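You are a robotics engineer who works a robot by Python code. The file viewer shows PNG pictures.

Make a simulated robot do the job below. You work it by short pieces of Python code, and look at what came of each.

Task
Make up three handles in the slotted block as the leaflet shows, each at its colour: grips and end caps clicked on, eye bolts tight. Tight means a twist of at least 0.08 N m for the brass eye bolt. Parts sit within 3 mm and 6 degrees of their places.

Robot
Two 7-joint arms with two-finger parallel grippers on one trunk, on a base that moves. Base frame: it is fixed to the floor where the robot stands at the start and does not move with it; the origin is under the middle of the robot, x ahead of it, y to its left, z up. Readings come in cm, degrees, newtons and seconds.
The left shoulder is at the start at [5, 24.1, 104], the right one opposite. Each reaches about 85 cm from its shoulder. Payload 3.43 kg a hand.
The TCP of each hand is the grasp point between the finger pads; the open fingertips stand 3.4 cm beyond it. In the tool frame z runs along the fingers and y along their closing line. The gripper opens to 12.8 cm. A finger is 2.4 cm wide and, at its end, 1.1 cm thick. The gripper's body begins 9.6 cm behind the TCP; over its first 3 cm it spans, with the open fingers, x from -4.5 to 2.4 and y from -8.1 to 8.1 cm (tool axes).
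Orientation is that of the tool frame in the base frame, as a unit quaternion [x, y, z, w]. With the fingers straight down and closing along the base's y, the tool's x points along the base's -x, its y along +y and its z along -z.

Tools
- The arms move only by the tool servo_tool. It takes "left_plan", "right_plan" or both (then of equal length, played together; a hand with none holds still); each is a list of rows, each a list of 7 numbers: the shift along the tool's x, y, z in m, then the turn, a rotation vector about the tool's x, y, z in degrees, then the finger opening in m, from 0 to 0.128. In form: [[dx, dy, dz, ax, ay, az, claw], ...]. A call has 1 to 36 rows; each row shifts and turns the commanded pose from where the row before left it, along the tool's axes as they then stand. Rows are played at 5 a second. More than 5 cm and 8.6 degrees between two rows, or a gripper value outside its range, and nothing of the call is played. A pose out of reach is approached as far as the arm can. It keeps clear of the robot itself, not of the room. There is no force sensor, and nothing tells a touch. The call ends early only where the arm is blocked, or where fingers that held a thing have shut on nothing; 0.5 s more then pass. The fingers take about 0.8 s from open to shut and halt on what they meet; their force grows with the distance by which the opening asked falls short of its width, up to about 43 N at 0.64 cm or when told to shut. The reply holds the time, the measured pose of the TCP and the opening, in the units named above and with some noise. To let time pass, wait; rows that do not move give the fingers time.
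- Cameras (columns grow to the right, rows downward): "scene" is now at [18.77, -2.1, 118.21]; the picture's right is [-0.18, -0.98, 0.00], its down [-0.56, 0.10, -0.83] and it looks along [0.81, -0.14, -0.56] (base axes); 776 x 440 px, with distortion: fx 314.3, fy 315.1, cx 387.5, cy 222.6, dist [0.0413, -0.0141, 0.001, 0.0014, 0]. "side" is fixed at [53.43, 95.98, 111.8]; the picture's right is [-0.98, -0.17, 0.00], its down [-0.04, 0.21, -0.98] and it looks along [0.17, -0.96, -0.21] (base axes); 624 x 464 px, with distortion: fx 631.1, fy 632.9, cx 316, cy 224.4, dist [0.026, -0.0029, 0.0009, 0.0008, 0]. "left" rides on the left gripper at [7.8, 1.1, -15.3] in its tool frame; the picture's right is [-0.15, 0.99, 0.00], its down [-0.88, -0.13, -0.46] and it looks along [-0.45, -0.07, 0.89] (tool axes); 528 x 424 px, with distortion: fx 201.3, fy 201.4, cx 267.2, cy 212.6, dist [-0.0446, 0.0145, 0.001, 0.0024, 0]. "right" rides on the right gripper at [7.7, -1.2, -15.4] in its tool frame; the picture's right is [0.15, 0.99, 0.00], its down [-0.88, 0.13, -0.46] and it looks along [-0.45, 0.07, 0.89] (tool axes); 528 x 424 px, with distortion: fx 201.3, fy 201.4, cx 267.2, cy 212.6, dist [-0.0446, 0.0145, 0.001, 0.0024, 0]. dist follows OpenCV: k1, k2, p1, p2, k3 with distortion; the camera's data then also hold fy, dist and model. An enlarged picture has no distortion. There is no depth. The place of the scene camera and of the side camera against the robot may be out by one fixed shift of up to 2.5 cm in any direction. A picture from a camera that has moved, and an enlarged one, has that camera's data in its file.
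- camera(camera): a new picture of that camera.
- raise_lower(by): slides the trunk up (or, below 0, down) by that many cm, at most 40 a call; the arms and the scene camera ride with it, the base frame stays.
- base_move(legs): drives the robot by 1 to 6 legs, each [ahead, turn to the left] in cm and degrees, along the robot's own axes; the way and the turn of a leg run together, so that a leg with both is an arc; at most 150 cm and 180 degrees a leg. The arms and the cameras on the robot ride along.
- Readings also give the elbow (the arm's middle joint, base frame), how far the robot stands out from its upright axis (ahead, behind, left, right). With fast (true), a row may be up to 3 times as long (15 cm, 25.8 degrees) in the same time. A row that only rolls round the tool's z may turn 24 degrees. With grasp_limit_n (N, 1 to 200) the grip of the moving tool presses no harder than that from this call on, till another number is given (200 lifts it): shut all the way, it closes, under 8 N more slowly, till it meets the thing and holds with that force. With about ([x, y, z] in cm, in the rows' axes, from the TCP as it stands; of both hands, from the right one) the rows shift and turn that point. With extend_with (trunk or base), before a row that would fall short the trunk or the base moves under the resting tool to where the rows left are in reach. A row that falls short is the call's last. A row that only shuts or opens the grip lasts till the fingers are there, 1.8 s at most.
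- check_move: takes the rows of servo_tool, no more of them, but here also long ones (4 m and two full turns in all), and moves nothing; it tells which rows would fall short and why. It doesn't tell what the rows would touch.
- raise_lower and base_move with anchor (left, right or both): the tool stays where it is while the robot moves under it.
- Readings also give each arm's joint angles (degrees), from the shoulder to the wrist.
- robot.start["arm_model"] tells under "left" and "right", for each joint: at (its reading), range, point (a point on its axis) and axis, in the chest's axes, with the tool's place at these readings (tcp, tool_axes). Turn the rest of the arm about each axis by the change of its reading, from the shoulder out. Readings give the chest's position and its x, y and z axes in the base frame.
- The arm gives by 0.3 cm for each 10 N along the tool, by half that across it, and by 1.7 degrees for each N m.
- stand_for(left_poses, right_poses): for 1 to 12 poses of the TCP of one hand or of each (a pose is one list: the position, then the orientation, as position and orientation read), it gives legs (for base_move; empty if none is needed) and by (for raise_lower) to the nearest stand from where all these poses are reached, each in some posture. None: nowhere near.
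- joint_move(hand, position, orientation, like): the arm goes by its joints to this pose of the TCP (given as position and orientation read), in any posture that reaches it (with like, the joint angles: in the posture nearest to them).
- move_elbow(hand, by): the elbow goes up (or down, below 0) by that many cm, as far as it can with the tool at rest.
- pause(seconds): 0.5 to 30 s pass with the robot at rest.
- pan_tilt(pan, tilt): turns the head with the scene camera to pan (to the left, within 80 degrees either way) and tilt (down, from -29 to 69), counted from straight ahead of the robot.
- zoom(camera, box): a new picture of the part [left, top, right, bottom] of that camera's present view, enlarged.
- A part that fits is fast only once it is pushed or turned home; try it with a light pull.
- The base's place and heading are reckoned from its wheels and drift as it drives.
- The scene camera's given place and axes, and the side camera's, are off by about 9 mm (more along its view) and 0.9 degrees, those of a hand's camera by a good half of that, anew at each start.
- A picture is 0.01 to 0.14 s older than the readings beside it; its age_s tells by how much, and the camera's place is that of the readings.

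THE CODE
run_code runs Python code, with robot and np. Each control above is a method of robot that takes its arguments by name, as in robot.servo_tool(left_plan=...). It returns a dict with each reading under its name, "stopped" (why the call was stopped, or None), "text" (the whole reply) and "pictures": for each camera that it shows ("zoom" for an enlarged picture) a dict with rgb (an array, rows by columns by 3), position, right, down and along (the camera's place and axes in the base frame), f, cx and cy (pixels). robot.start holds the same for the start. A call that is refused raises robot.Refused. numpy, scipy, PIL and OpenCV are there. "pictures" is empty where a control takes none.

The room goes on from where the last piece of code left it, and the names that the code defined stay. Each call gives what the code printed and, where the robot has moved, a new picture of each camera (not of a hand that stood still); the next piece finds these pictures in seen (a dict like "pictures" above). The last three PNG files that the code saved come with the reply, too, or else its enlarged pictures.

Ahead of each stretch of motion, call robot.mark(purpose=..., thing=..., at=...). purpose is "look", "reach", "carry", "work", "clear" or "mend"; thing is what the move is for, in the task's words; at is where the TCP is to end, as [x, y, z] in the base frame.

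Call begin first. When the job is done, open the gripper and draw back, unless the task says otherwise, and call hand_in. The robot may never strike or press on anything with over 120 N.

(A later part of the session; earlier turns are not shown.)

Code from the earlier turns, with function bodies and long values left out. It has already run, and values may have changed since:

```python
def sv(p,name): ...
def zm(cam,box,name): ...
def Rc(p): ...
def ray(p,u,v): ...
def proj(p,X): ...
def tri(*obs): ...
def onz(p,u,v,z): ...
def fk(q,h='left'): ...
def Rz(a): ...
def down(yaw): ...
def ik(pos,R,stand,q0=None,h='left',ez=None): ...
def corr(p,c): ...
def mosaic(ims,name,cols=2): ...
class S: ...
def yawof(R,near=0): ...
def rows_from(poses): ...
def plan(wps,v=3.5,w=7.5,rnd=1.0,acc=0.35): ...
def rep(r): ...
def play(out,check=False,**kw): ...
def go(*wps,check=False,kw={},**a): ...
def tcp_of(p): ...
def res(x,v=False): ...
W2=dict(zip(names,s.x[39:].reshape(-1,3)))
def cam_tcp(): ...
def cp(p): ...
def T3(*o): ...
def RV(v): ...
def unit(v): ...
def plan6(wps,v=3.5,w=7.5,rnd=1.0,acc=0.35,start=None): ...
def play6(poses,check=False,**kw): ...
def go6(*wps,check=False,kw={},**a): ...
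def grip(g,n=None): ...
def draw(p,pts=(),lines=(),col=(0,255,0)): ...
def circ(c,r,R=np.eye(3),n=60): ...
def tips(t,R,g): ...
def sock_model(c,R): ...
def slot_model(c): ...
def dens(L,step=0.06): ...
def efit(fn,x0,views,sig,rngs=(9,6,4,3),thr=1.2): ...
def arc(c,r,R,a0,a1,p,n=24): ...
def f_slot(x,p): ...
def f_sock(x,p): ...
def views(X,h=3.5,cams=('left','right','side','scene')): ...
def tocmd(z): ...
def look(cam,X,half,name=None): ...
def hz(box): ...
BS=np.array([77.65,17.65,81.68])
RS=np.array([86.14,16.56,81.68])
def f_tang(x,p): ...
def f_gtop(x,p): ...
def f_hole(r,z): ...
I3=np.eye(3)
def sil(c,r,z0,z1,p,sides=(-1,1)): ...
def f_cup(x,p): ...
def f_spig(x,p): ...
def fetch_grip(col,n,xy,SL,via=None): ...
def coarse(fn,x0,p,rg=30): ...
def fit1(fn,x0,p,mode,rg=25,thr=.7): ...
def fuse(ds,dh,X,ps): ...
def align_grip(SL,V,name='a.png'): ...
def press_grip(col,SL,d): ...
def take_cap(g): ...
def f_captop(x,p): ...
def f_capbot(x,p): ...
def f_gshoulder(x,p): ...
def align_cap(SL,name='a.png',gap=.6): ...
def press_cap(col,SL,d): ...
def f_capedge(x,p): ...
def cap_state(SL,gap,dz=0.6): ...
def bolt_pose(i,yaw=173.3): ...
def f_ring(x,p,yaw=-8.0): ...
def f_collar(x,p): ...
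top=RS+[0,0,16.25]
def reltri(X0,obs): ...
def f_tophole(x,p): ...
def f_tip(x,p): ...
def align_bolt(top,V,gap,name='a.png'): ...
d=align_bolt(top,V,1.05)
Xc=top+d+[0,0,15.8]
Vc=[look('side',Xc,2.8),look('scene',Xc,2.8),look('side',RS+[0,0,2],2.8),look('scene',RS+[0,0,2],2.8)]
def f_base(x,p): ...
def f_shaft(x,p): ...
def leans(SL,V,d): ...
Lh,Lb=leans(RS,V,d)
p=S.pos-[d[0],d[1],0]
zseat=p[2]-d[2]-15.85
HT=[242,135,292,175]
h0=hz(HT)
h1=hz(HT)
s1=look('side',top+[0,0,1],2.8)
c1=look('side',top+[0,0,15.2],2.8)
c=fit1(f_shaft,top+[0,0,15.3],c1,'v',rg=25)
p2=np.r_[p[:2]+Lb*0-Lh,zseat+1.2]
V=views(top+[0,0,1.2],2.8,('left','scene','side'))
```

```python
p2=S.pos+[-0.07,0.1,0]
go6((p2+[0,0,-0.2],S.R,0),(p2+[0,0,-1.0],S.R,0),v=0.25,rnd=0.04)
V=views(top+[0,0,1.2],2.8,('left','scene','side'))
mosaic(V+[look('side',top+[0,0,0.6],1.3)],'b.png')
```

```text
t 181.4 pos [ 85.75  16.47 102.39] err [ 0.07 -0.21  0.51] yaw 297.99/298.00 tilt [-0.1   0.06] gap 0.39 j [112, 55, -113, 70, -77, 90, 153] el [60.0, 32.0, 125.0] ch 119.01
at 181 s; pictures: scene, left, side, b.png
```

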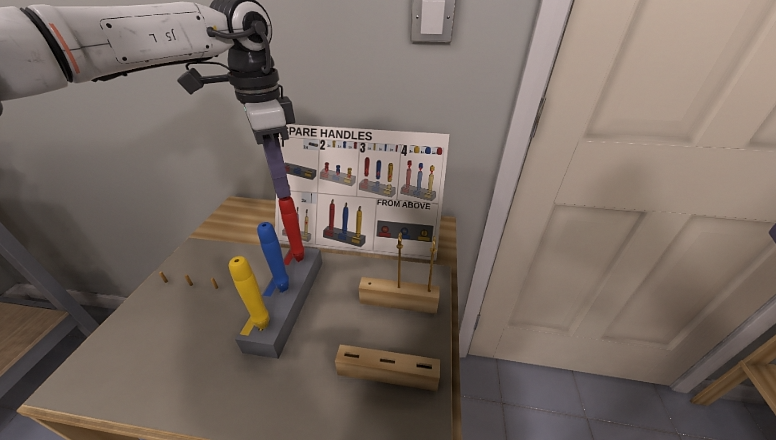

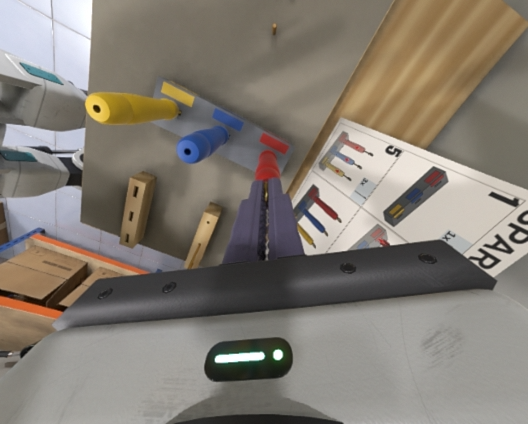

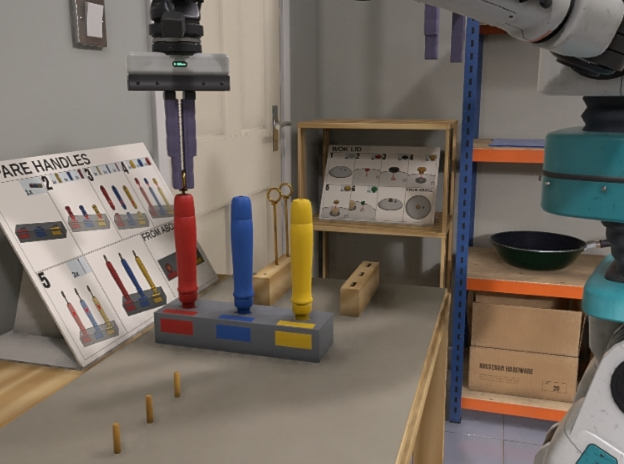

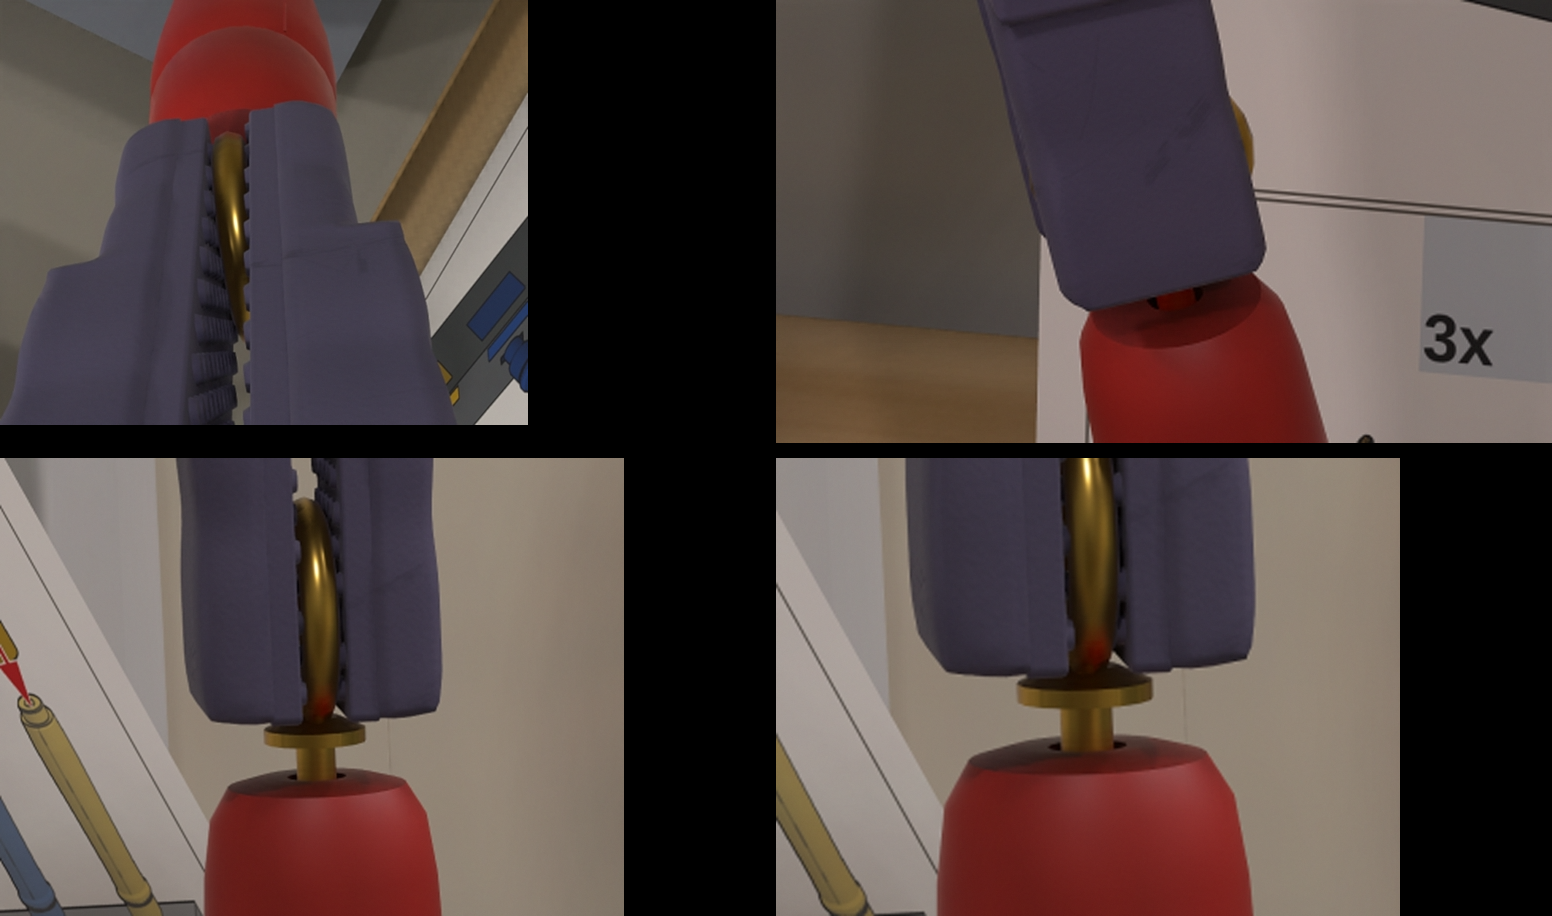

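```python
o,dd=ray(cp(V[0]),230,132.5); o=S.R.T@(o-S.pos); dd=S.R.T@dd; n=unit([dd[2],0,-dd[0]]); print('ring x in tool',((o@n)-1.355-2.03*n[2])/n[0])
def f_col(x,p): c=np.array(x[:3]); return [arc(c,.61,I3,-85,85,p),arc(c+[0,0,.16],.61,I3,-85,85,p)]+sil(c,.61,.02,.14,p)
def f_capside(x,p): c=np.array(x[:3]); return [arc(c-[0,0,.12],1.07,I3,-85,85,p)]+[[sil(c,r0,z0,z0,p,(s,))[0][0],sil(c,r1,z1,z1,p,(s,))[0][0]] for s in(-1,1) for r0,z0,r1,z1 in[(1.09,-.15,1.29,-.5),(1.33,-.65,1.38,-1.2)]]
def gap_of(SL,g0):
    top=SL+[0,0,16.32]; p=look('side',top+[0,0,0.7],2.1)
    h=fit1(f_capside,top,p,'v',rg=25); c=fit1(f_col,h+[0,0,g0],p,'v',rg=14); print('\n  gap %.3f'%(c-h)[2],'side off %.2f'%(c-h)[0],'cap',(h-top).round(2))
    return (c-h)[2],draw(p,[],f_capside(h,p)+f_col(c,p)[:1]),p
def roll(a,gap=None,dz=0,w=22,**kw):
    """turn about the upright axis, + is anticlockwise from above"""
    gap=S.gap if gap is None else gap; n=int(np.ceil(abs(a)/w))+1; st=np.ones(n); st[0]=st[-1]=0.5; st=np.cumsum(st)/st.sum()
    return play6([(S.pos,S.R@Rz(-a*f),gap) for f in st],**kw)
_rf=rows_from
def rows_from(poses): return [[0.0 if abs(v)<1e-9 else v for v in r] for r in _rf(poses)]
g0,i0,_=gap_of(RS,.43)
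robot.mark(purpose='work',thing='eye bolt of the red handle',at=list(S.pos))
roll(-100,w=20)
g1,i1,_=gap_of(RS,.40)
mosaic([i0,i1,look('side',top+[0,0,2],2.8),look('scene',top+[0,0,1.2],2.8)],'a.png')
```

```text
ring x in tool -0.0521398131587485
  fit n 119 med 0.57 inl 0.63   fit n 95 med 0.52 inl 0.75 
  gap 0.430 side off 0.01 cap [-0.02 -0.01  0.01]
t 183.1 pos [ 85.92  16.38 102.28] err [ 0.24 -0.3   0.4 ] yaw 198.19/198.00 tilt [0.23 0.04] gap 0.39 j [109, 56, -108, 70, -80, 92, 54] el [60.0, 33.0, 125.0] ch 118.84 
  fit n 120 med 0.43 inl 0.62   fit n 95 med 0.48 inl 0.98 
  gap 0.400 side off -0.01 cap [-0.1  -0.04  0.01]
at 183 s; pictures: scene, left, side, a.png
```

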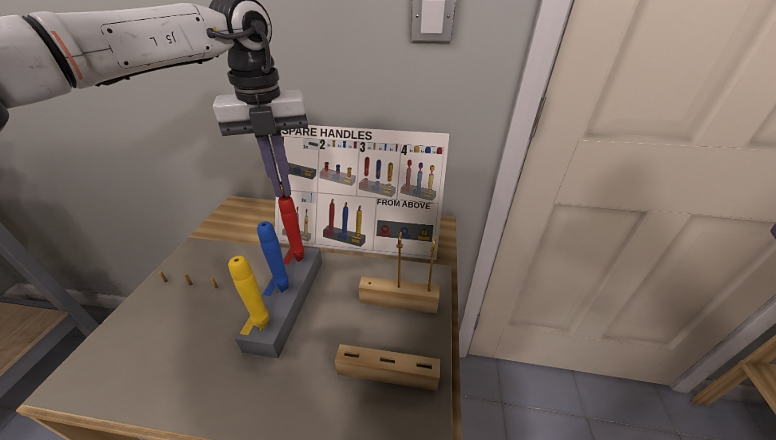

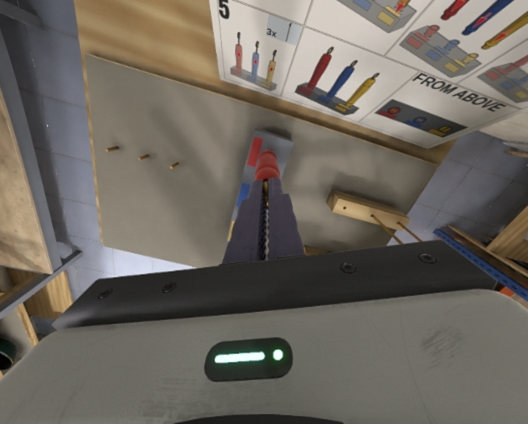

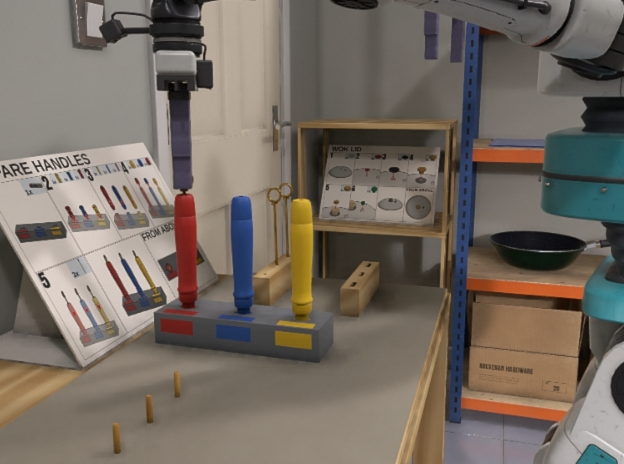

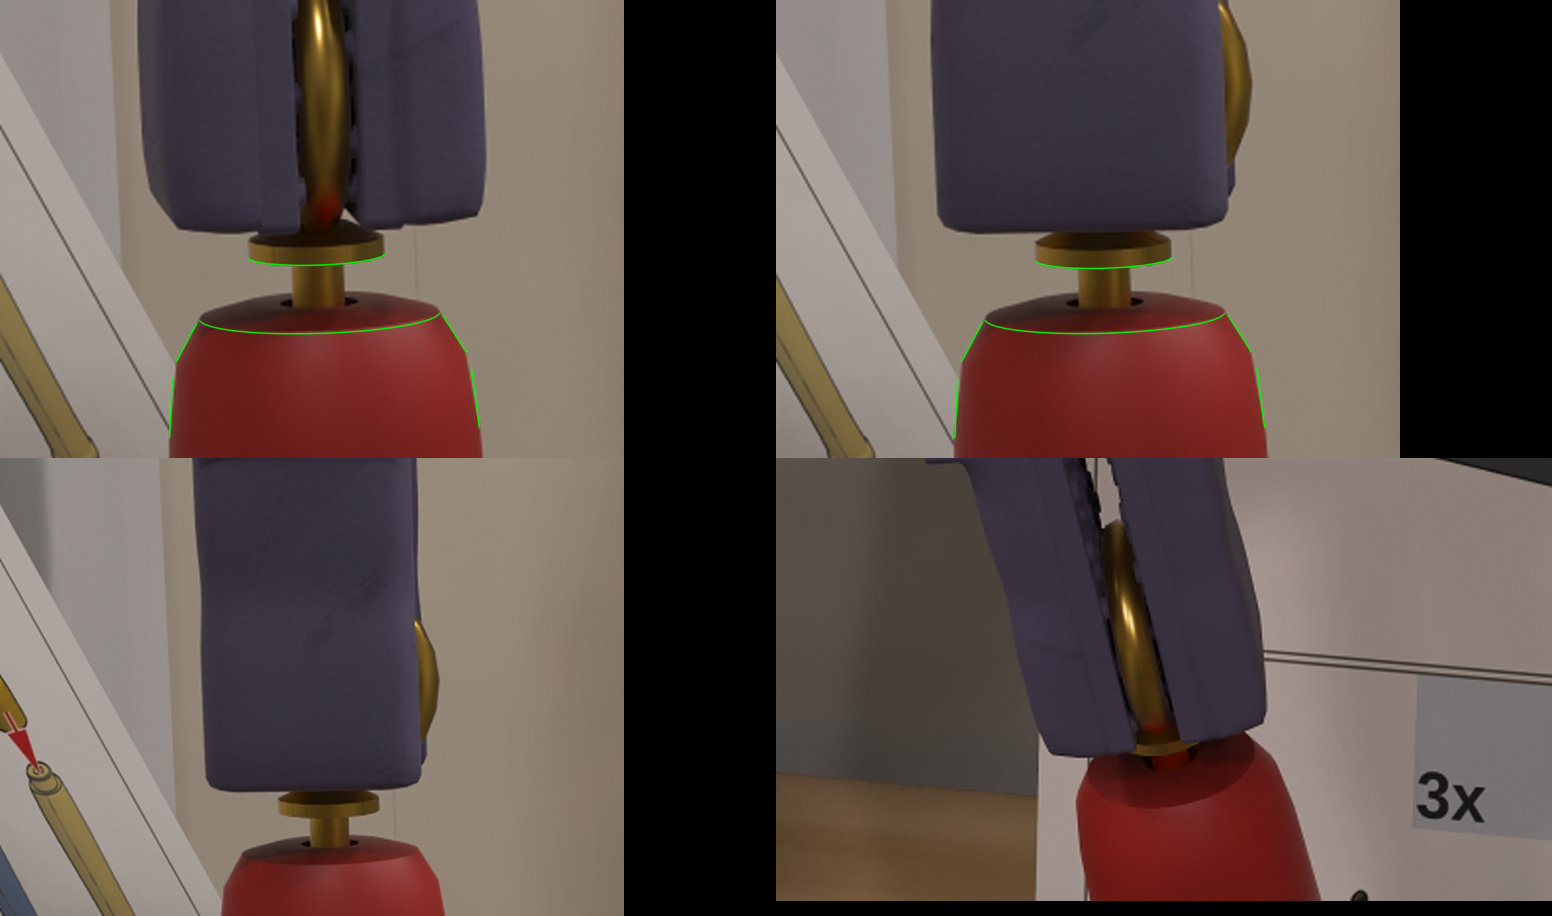

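```python
def ramp(a,w=23.5):
    s=np.sign(a); a=abs(a); f=min(8.0,a/2); n=int(np.ceil((a-2*f)/w)) if a>2*f else 0
    return s*np.cumsum([f]+[(a-2*f)/n if n else 0]*n+[f])
def stroke_about(A,ecc,a,dz=0,**kw):
    e=np.array([ecc,0,0]); c=S.pos+S.R@e; sh=S.R.T@(np.r_[A,S.pos[2]+dz]-c); an=np.diff(np.r_[0,ramp(a)])
    rows=[[*(sh/100 if k==0 else np.zeros(3)),0,0,-x,S.gap/100] for k,x in enumerate(an)]
    r=robot.servo_tool(left_plan=[[float(v) for v in q] for q in rows],about=[float(ecc),0,0],**kw)
    S.R=S.R@Rz(-a); S.yaw+=a; S.pos=np.r_[A,S.pos[2]+dz]-S.R@e; rep(r)
    if r['stopped']: S.pos=S.m.copy(); S.R=S.mR; S.yaw=yawof(S.mR,S.yaw-a/2); raise RuntimeError('stopped')
def regrip_rows(pos,back=180):
    P=[(S.pos,S.R,3.6)]+[(np.array(pos,float),S.R@Rz(-x),3.6) for x in ramp(back)]
    P[-1]=(P[-1][0],P[-1][1],2.0); return P+[(P[-1][0],P[-1][1],0)]
def half_turn(pos,a=180,back=180,**kw):
    P=regrip_rows(pos,back); P+=[(P[-1][0],P[-1][1]@Rz(x),0) for x in ramp(a)]
    return play6(P,**kw)
AR=np.array([85.75,16.55])
stroke_about(AR,-0.135,-217)
g2,i2,_=gap_of(RS,.34)
play6(regrip_rows(np.r_[AR,S.pos[2]+0.28]))
g3,i3,_=gap_of(RS,.34)
mosaic([i2,i3,look('side',top+[0,0,2],2.8),look('scene',top+[0,0,1.2],2.8)],'a.png')
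```

```text
t 185.7 pos [ 85.77  16.4  102.13] err [ 0.15 -0.19  0.25] yaw -18.89/-19.00 tilt [0.13 0.09] gap 0.39 j [104, 56, -100, 71, -83, 94, -163] el [60.0, 32.0, 123.0] ch 119.08 
  fit n 120 med 0.48 inl 0.63   fit n 96 med 0.56 inl 0.91 
  gap 0.345 side off 0.00 cap [-0.03 -0.01  0.02]
t 190.2 pos [ 85.9   16.43 102.33] err [ 0.15 -0.12  0.17] yaw 161.11/161.00 tilt [-0.11  0.02] gap 0.38 j [107, 56, -105, 70, -80, 93, 17] el [60.0, 32.0, 124.0] ch 119.06 
  fit n 120 med 0.50 inl 0.61   fit n 96 med 0.40 inl 0.74 
  gap 0.345 side off -0.00 cap [-0.04 -0.02  0.01]
at 190 s; pictures: scene, left, side, a.png
```

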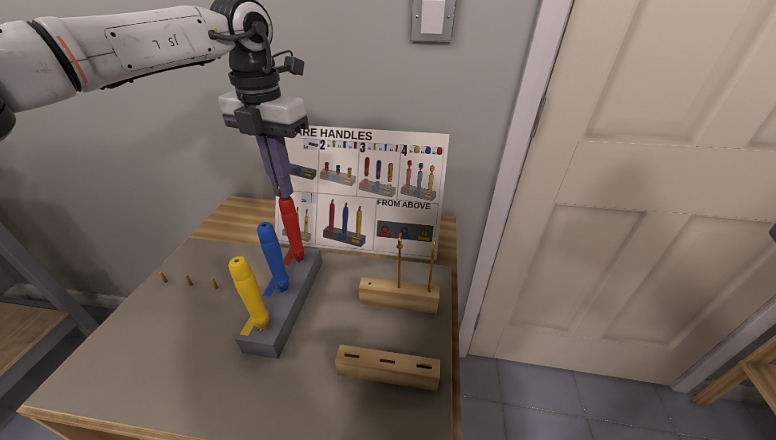

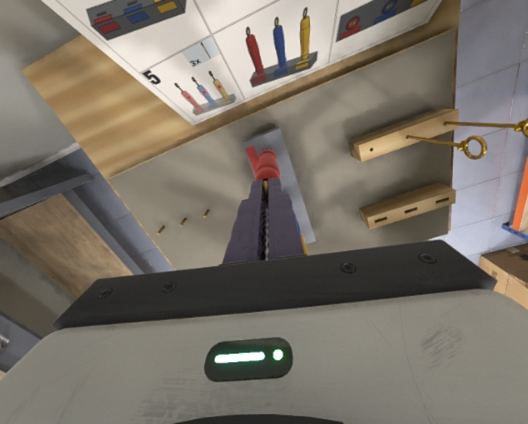

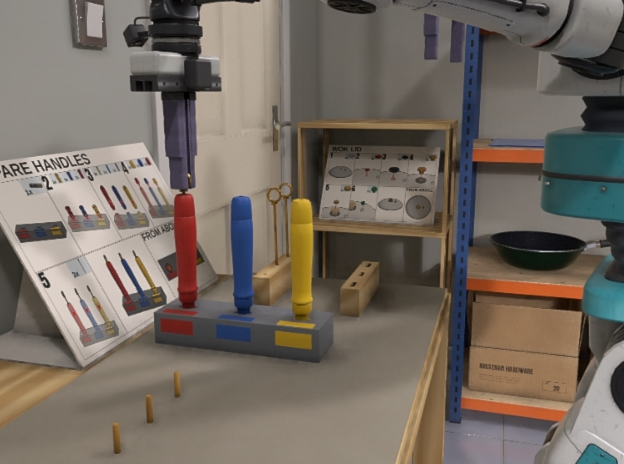

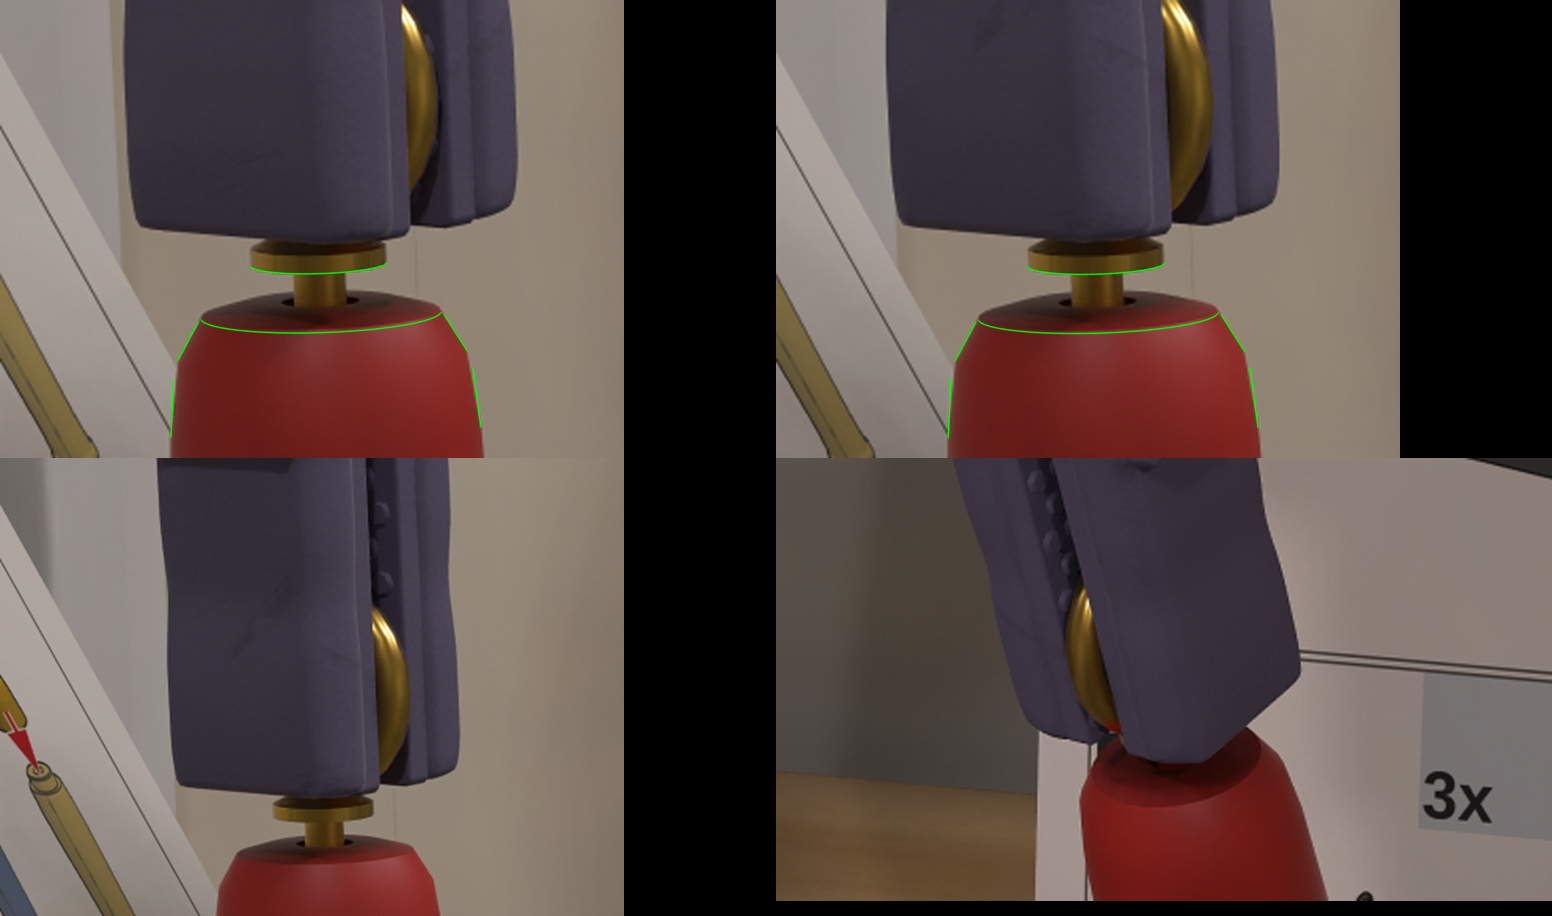

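```python
play6([(S.pos,S.R@Rz(x),0) for x in ramp(180)])
gp,im,_=gap_of(RS,.295); ims=[im]
while gp>0.115 and S.mgap<0.45:
    half_turn(S.pos-[0,0,0.045])
    gn,im,_=gap_of(RS,gp-.05); ims.append(im); adv=gp-gn; gp=gn
    if not 0.03<adv<0.07: print('advance',adv); break
mosaic(ims[-3:]+[look('side',RS+[0,0,1.5],2.8)],'a.png')
```

```text
t 192.5 pos [ 85.88  16.47 102.32] err [ 0.13 -0.08  0.16] yaw -18.89/-19.00 tilt [-0.28 -0.3 ] gap 0.38 j [106, 56, -102, 70, -82, 94, -163] el [60.0, 32.0, 124.0] ch 118.96 
  fit n 120 med 0.41 inl 0.63   fit n 96 med 0.38 inl 0.74 
  gap 0.293 side off 0.02 cap [0.04 0.02 0.04]
t 199.2 pos [ 85.82  16.5  102.14] err [ 0.07 -0.05  0.02] yaw -19.11/-19.00 tilt [-0.13 -0.09] gap 0.39 j [106, 56, -102, 70, -82, 94, -164] el [60.0, 32.0, 123.0] ch 118.95 
  fit n 120 med 0.50 inl 0.66   fit n 96 med 0.50 inl 0.86 
  gap 0.242 side off 0.01 cap [0.   0.   0.02]
t 205.8 pos [ 85.81  16.47 102.13] err [ 0.06 -0.08  0.06] yaw -19.11/-19.00 tilt [0.13 0.09] gap 0.38 j [105, 56, -101, 70, -83, 94, -163] el [60.0, 32.0, 123.0] ch 118.94 
  fit n 119 med 0.45 inl 0.64   fit n 96 med 0.48 inl 0.76 
  gap 0.191 side off 0.00 cap [-0.01 -0.    0.02]
t 213.0 pos [ 85.84  16.34 102.01] err [ 0.09 -0.21 -0.02] yaw -18.89/-19.00 tilt [ 0.11 -0.02] gap 0.38 j [104, 56, -100, 70, -83, 94, -163] el [60.0, 33.0, 123.0] ch 118.9 
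  fit n 120 med 0.47 inl 0.64   fit n 95 med 0.49 inl 0.71 
  gap 0.140 side off -0.00 cap [0.02 0.01 0.03]
t 220.0 pos [ 85.89  16.39 102.1 ] err [ 0.14 -0.16  0.12] yaw -19.00/-19.00 tilt [ 0.11 -0.02] gap 0.38 j [105, 56, -102, 70, -83, 94, -163] el [60.0, 32.0, 123.0] ch 118.9 
  fit n 120 med 0.50 inl 0.67   fit n 96 med 0.56 inl 0.97 
  gap 0.087 side off 0.01 cap [0.04 0.02 0.05]
at 220 s; pictures: scene, left, side, a.png
```

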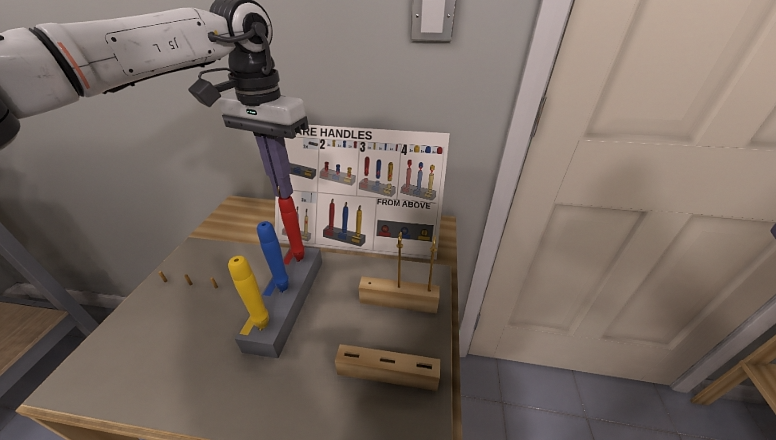

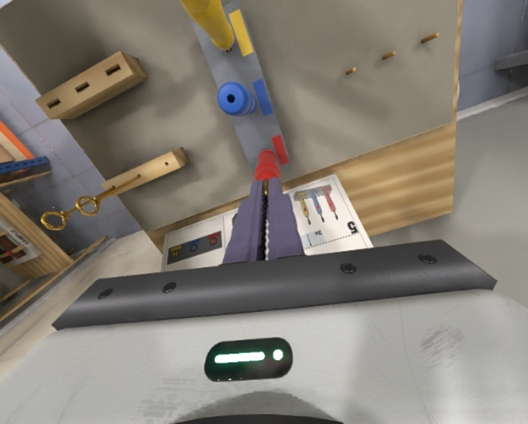

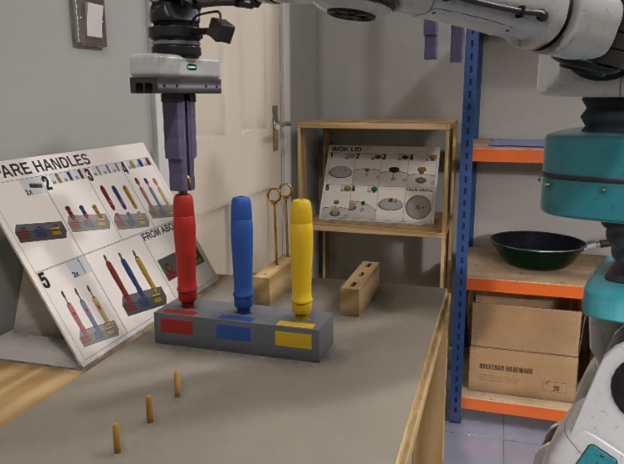

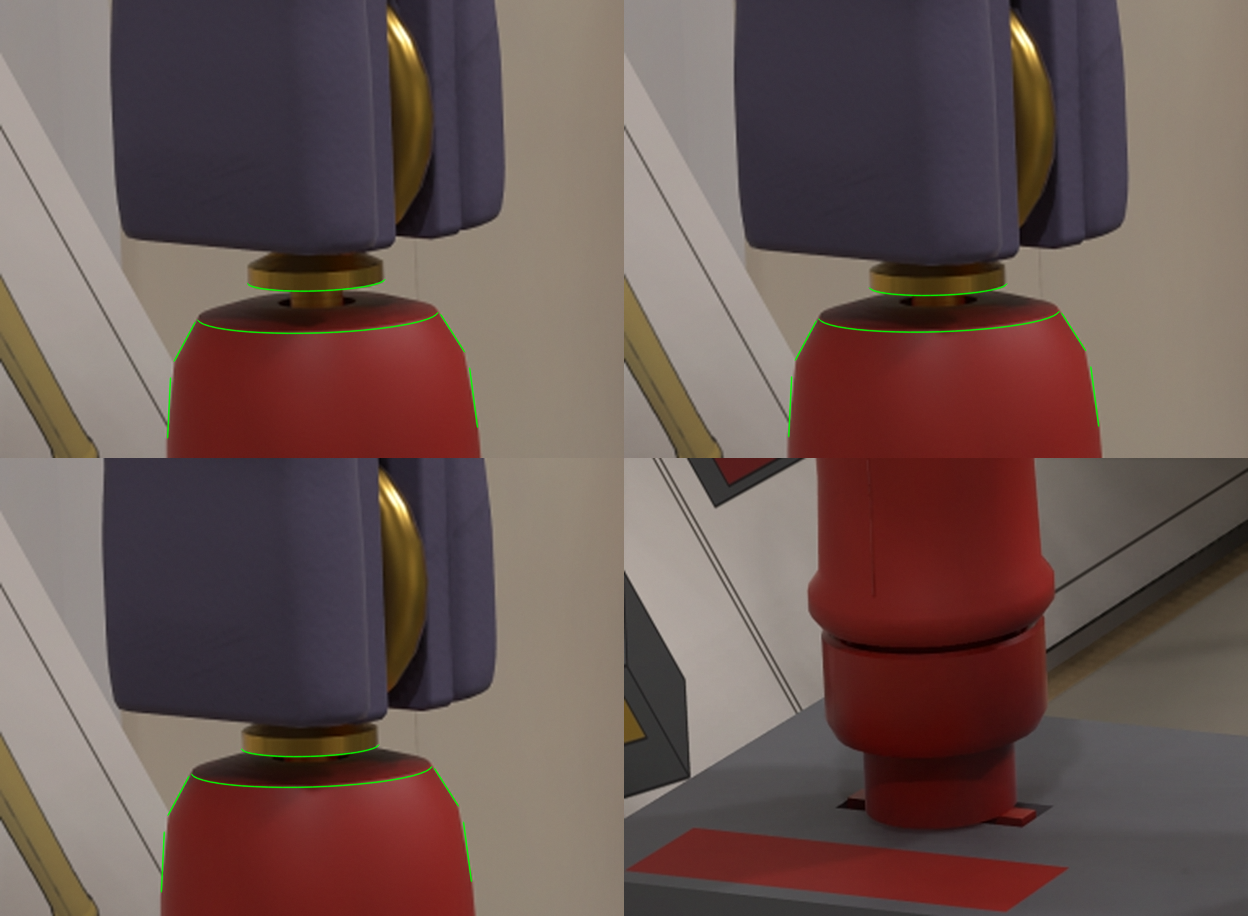

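```python
def turn(a): return play6([(S.pos,S.R@Rz(x),0) for x in ramp(a)])
half_turn(S.pos-[0,0,0.045],a=110)
gp,im,_=gap_of(RS,gp-.03); ims=[im]
if S.mgap<0.42:
    turn(70); gp,im,_=gap_of(RS,gp-.02); ims.append(im)
mosaic(ims+[look('side',RS+[0,0,1.5],2.1),hz([237,160,297,208])],'a.png')
```

```text
t 226.2 pos [ 85.91  16.36 101.87] err [ 0.16 -0.19 -0.07] yaw 50.93/51.00 tilt [0. 0.] gap 0.39 j [105, 56, -102, 70, -82, 94, -93] el [60.0, 32.0, 123.0] ch 118.89 
  fit n 120 med 0.49 inl 0.63   fit n 96 med 0.47 inl 0.75 
  gap 0.058 side off -0.00 cap [0.01 0.   0.02]
t 227.6 pos [ 85.95  16.36 101.87] err [ 0.2  -0.19 -0.07] yaw -18.89/-19.00 tilt [-0.02 -0.11] gap 0.39 j [103, 56, -99, 70, -84, 94, -163] el [61.0, 32.0, 123.0] ch 119.11 
  fit n 120 med 0.49 inl 0.66   fit n 96 med 0.63 inl 0.95 
  gap 0.038 side off 0.00 cap [0.01 0.01 0.04]
at 228 s; pictures: scene, side, a.png
```

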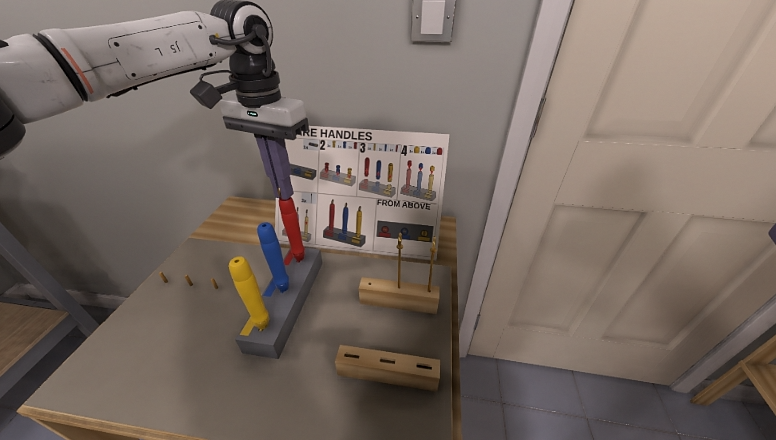

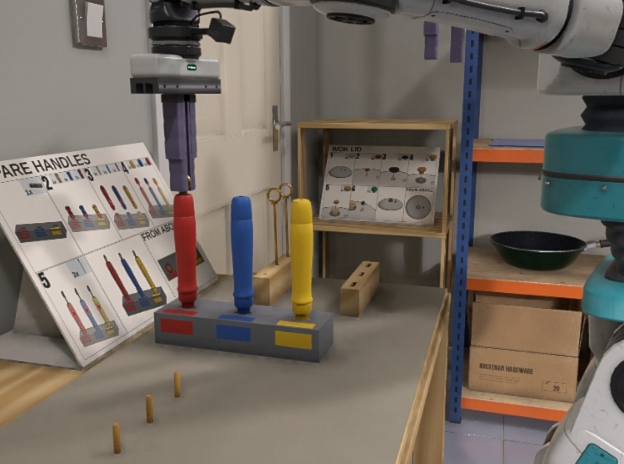

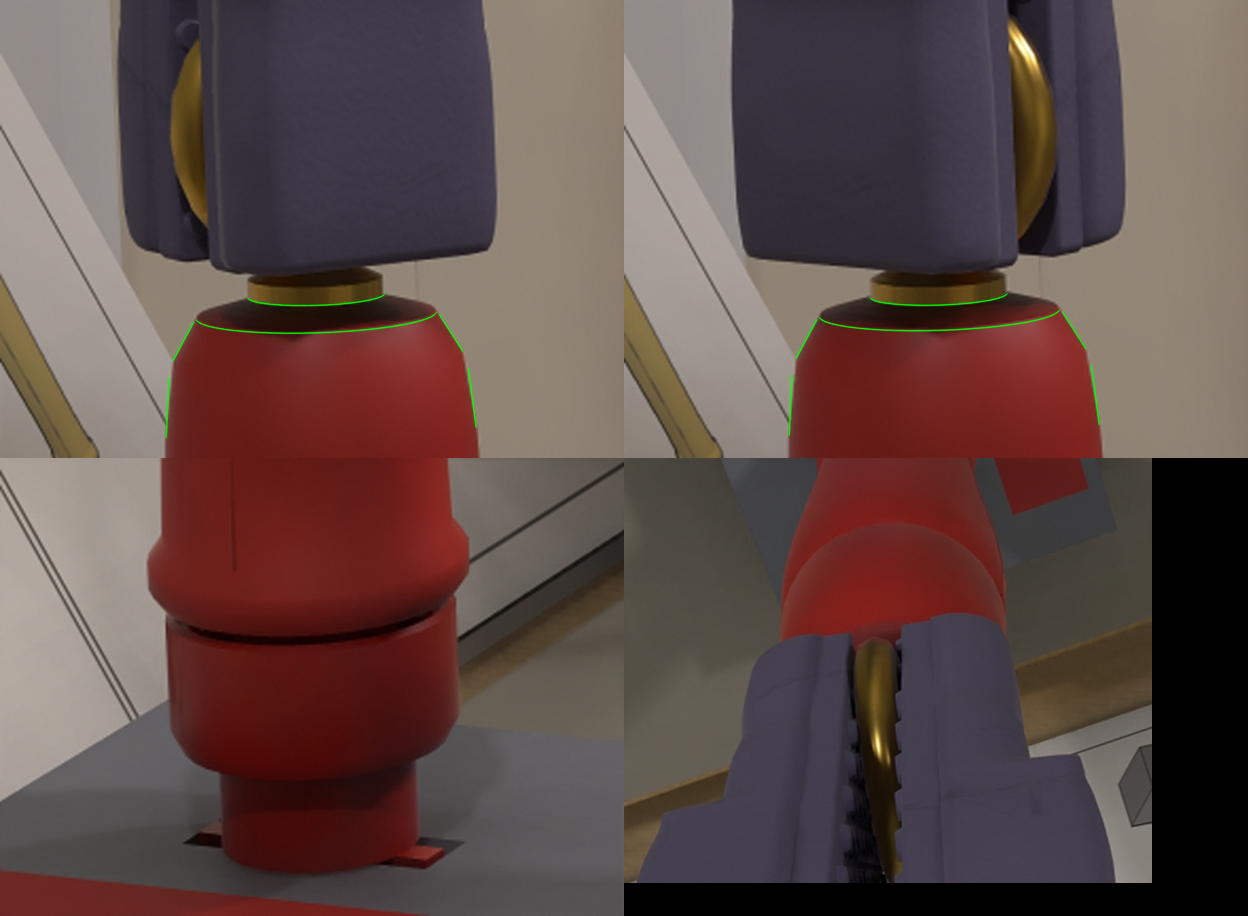

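```python
blk0=look('side',BS+[0,3,-2],10)
half_turn(S.pos-[0,0,0.04],a=55)
gp,im,_=gap_of(RS,gp-.015); ims=[im]
while S.mgap<0.44 and S.yaw>5:
    turn(24); gp,im,_=gap_of(RS,gp-.005); ims.append(im)
mosaic(ims[-1:]+[look('side',RS+[0,0,1.5],2.1),hz([237,160,297,208]),look('scene',top+[0,0,1.2],2.8),blk0,look('side',BS+[0,3,-2],10)],'a.png')
```

```text
t 233.5 pos [ 85.92  16.32 101.85] err [ 0.17 -0.23 -0.05] yaw 106.67/106.00 tilt [ 0.02 -0.16] gap 0.67 j [106, 56, -104, 70, -81, 92, -38] el [61.0, 32.0, 124.0] ch 119.0 
  fit n 120 med 0.37 inl 0.72   fit n 96 med 0.54 inl 0.91 
  gap 0.026 side off 0.01 cap [0.   0.   0.01]
at 234 s; pictures: scene, left, side, a.png
```

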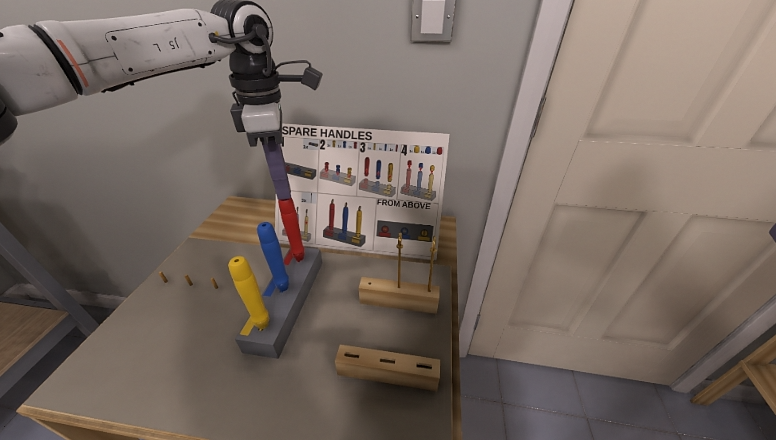

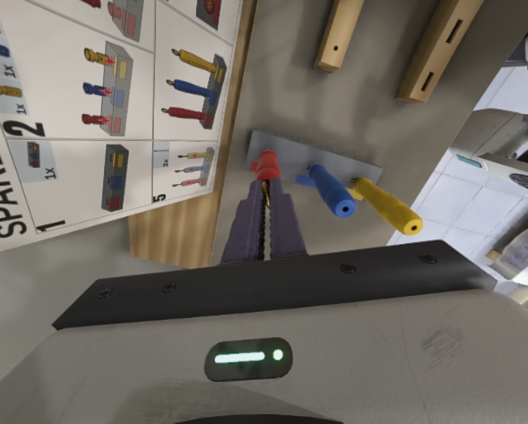

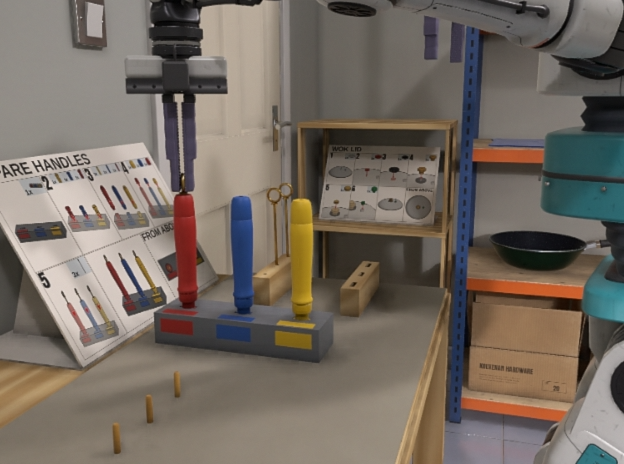

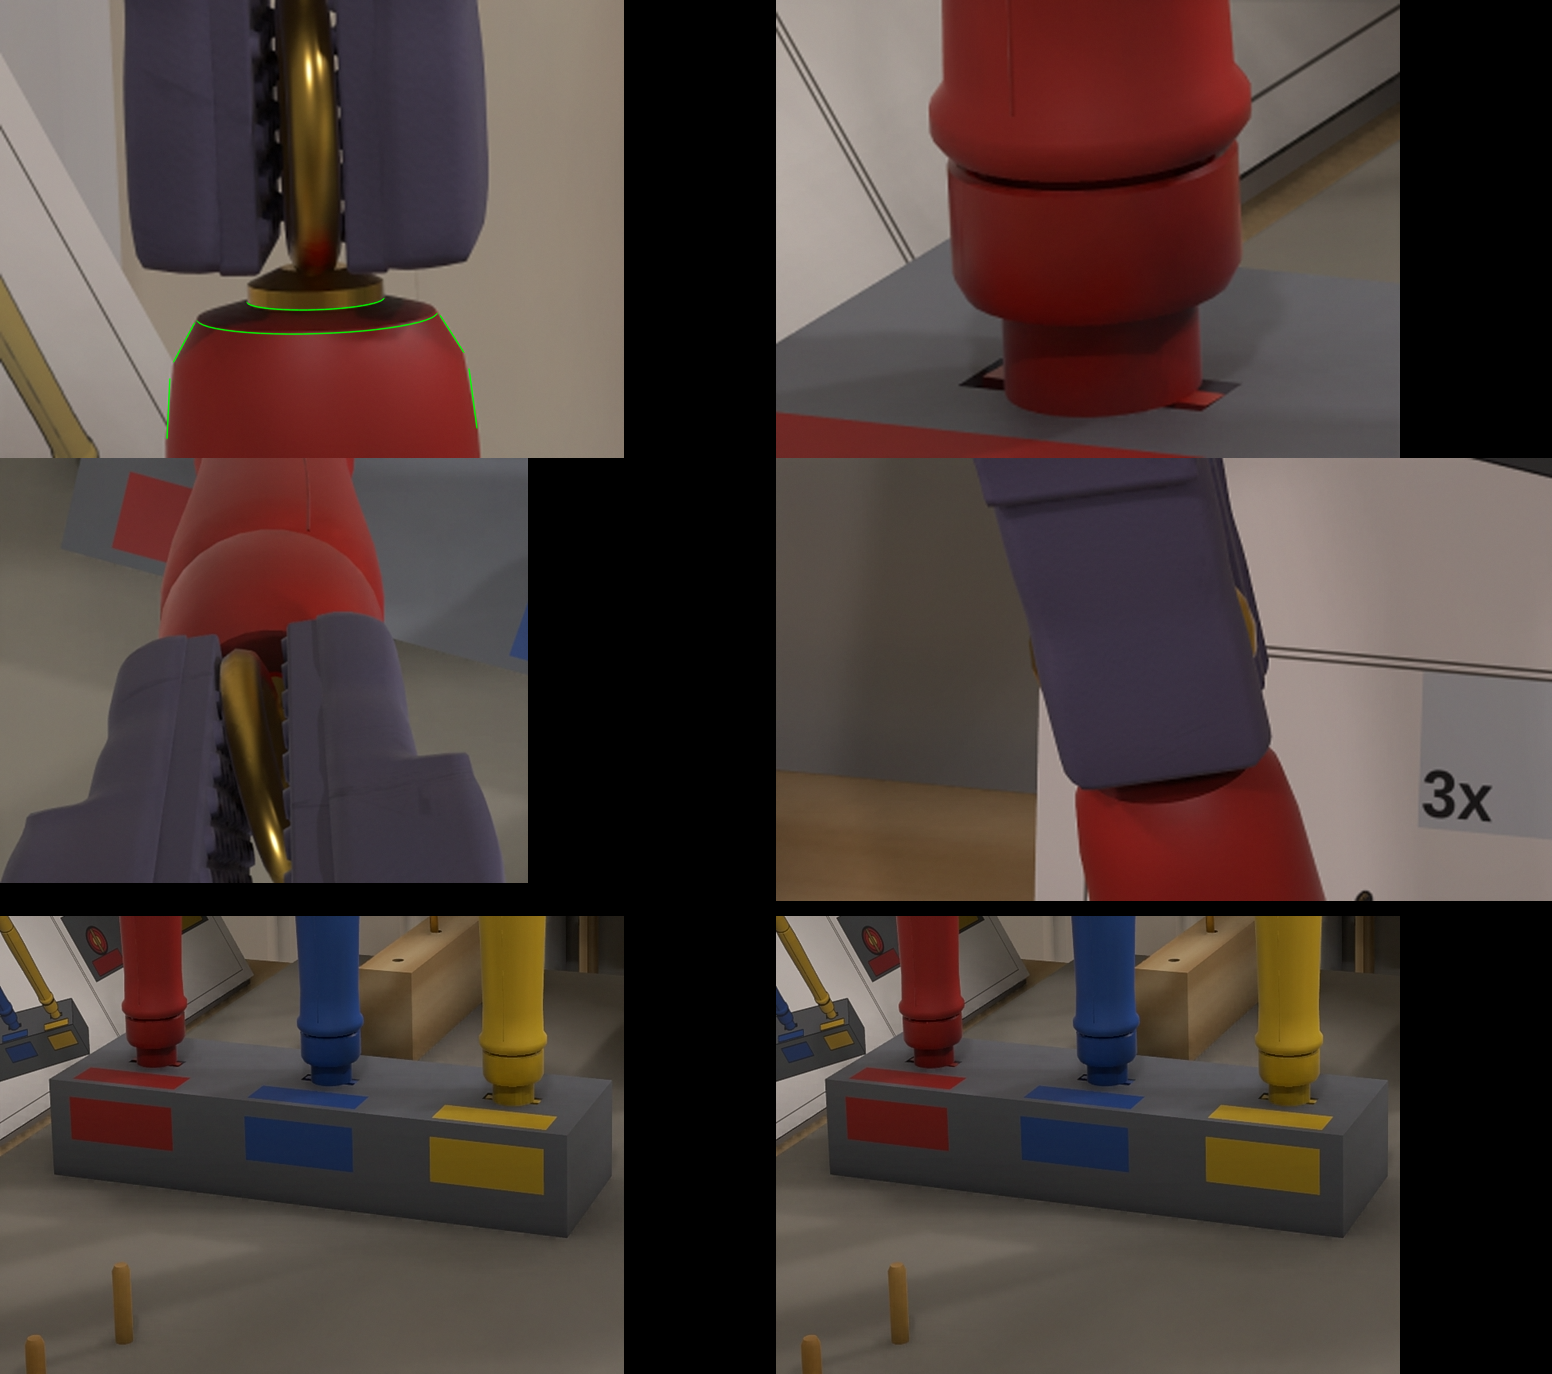

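```python
def fetch_bolt(i,col,SL,A,prev):
    robot.mark(purpose='clear',thing='eye bolt of the %s handle'%prev,at=list(S.pos+[0,0,4]))
    grip(2.6)
    ring,a,R=bolt_pose(i); bo=np.array([-0.32,0.07,-0.1]); g=ring+2.35*a+bo; print(ring,np.degrees(a))
    robot.mark(purpose='reach',thing='eye bolt for the %s handle'%col,at=list(g))
    go6((S.pos+[0,0,4.8],S.R,2.6),(g+6*a,R,2.6),(g+2.8*a,R,2.6),v=3.3,w=8.2,rnd=0.6)
    v=look('left',ring+[0,0,.5],2.8); ch=fit1(f_collar,W2['col%d'%i]+bo,v,'z',rg=20); rh=ch+1.5*a; print('hand',rh-ring); sv({'rgb':draw(v,[],f_collar(ch,v))},'c.png')
    assert np.linalg.norm(rh-ring-bo)<0.22
    g=rh+[-0.05,0,0]+2.35*a
    go6((g,S.R,1.9),v=1.2)
    grip(0,25); assert 0.2<S.mgap<0.5
    robot.mark(purpose='carry',thing='eye bolt for the %s handle'%col,at=[*A,102])
    u=unit(np.r_[A-g[:2],0])
    wp=[(g+6.2*a,S.R,0,1.5),(g+2*u+[0,0,15],down(200),0),(np.r_[A,119.6]-6*u,down(247),0),(np.r_[A,118.4],down(267),0)]
    go6(*wp,v=3,w=8,rnd=0.7,check=True)
    go6(*wp,v=3,w=8,rnd=0.7)
    return views(SL+[0,0,17.25],2.8,('left','scene','side'))
AB=np.array([77.3,17.62])
V=fetch_bolt(2,'blue',BS,AB,'red'); top=BS+[0,0,16.3]
d=align_bolt(top,V,0.85); Lh,Lb=leans(BS,V,d)
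```

```text
t 234.1 pos [ 85.92  16.32 101.85] err [ 0.17 -0.23 -0.05] yaw 106.10/106.00 tilt [-0.07 -0.09] gap 2.64 j [106, 56, -104, 70, -81, 92, -38] el [61.0, 32.0, 124.0] ch 119.0 
[78.534 -5.751 94.624] [ 1.278  0.209 57.281]
t 237.1 pos [78.41 -5.93 99.74] err [ 0.08 -0.27  0.07] yaw 173.47/173.30 tilt [-1.27 -0.16] gap 2.64 j [104, 33, -105, 77, -76, 86, 58] el [64.0, 20.0, 125.0] ch 118.97 
  fit n 48 med 0.48 inl 0.98 hand [-0.375  0.197 -0.1  ]
t 238.4 pos [78.3  -5.71 96.9 ] err [ 0.14 -0.16  0.03] yaw 173.47/173.30 tilt [-1.27 -0.16] gap 2.04 j [102, 33, -108, 78, -76, 82, 58] el [64.0, 20.0, 124.0] ch 118.99 
t 240.3 pos [78.36 -5.65 96.97] err [ 0.2 -0.1  0.1] yaw 173.35/173.30 tilt [-1.29 -0.38] gap 0.36 j [102, 33, -108, 78, -76, 82, 58] el [65.0, 20.0, 124.0] ch 118.99 
18 every row is in reach
t 244.4 pos [ 77.44  17.46 118.41] err [ 0.14 -0.16  0.01] yaw 267.08/267.00 tilt [-0.07  0.41] gap 0.36 j [136, 59, -113, 81, -70, 110, 130] el [56.0, 35.0, 131.0] ch 118.95 
  fit n 24 med 0.03 inl 1.00   fit n 120 med 0.27 inl 0.82 
 side [0.118 0.035 0.718] hole [-0.075 -0.022  0.05 ]
  fit n 24 med 0.13 inl 1.00   fit n 120 med 0.45 inl 0.84 
 scene [0.152 0.278 0.718] hole [0.018 0.046 0.   ]
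  fit n 20 med 0.27 inl 0.80   fit n 72 med 0.29 inl 0.94 
 left [0.055 0.254 0.718] hole [-0.376 -0.215  0.   ]
tip-hole [0.06  0.247 0.765] [0.014, 0.025, 0.016]
  fit n 24 med 0.03 inl 1.00   fit n 120 med 0.28 inl 0.96   fit n 71 med 0.47 inl 0.94 
 side 14.144982511655016 15.989244018801756
  fit n 24 med 0.05 inl 1.00   fit n 97 med 0.53 inl 0.68   fit n 71 med 0.23 inl 0.97 
 scene 14.200125720183237 15.818668856964734
handle top-base [0.009 0.054] bolt collar-tip [-0.009 -0.053]
at 244 s; pictures: scene, left, side, c.png, a.png, b.png
```

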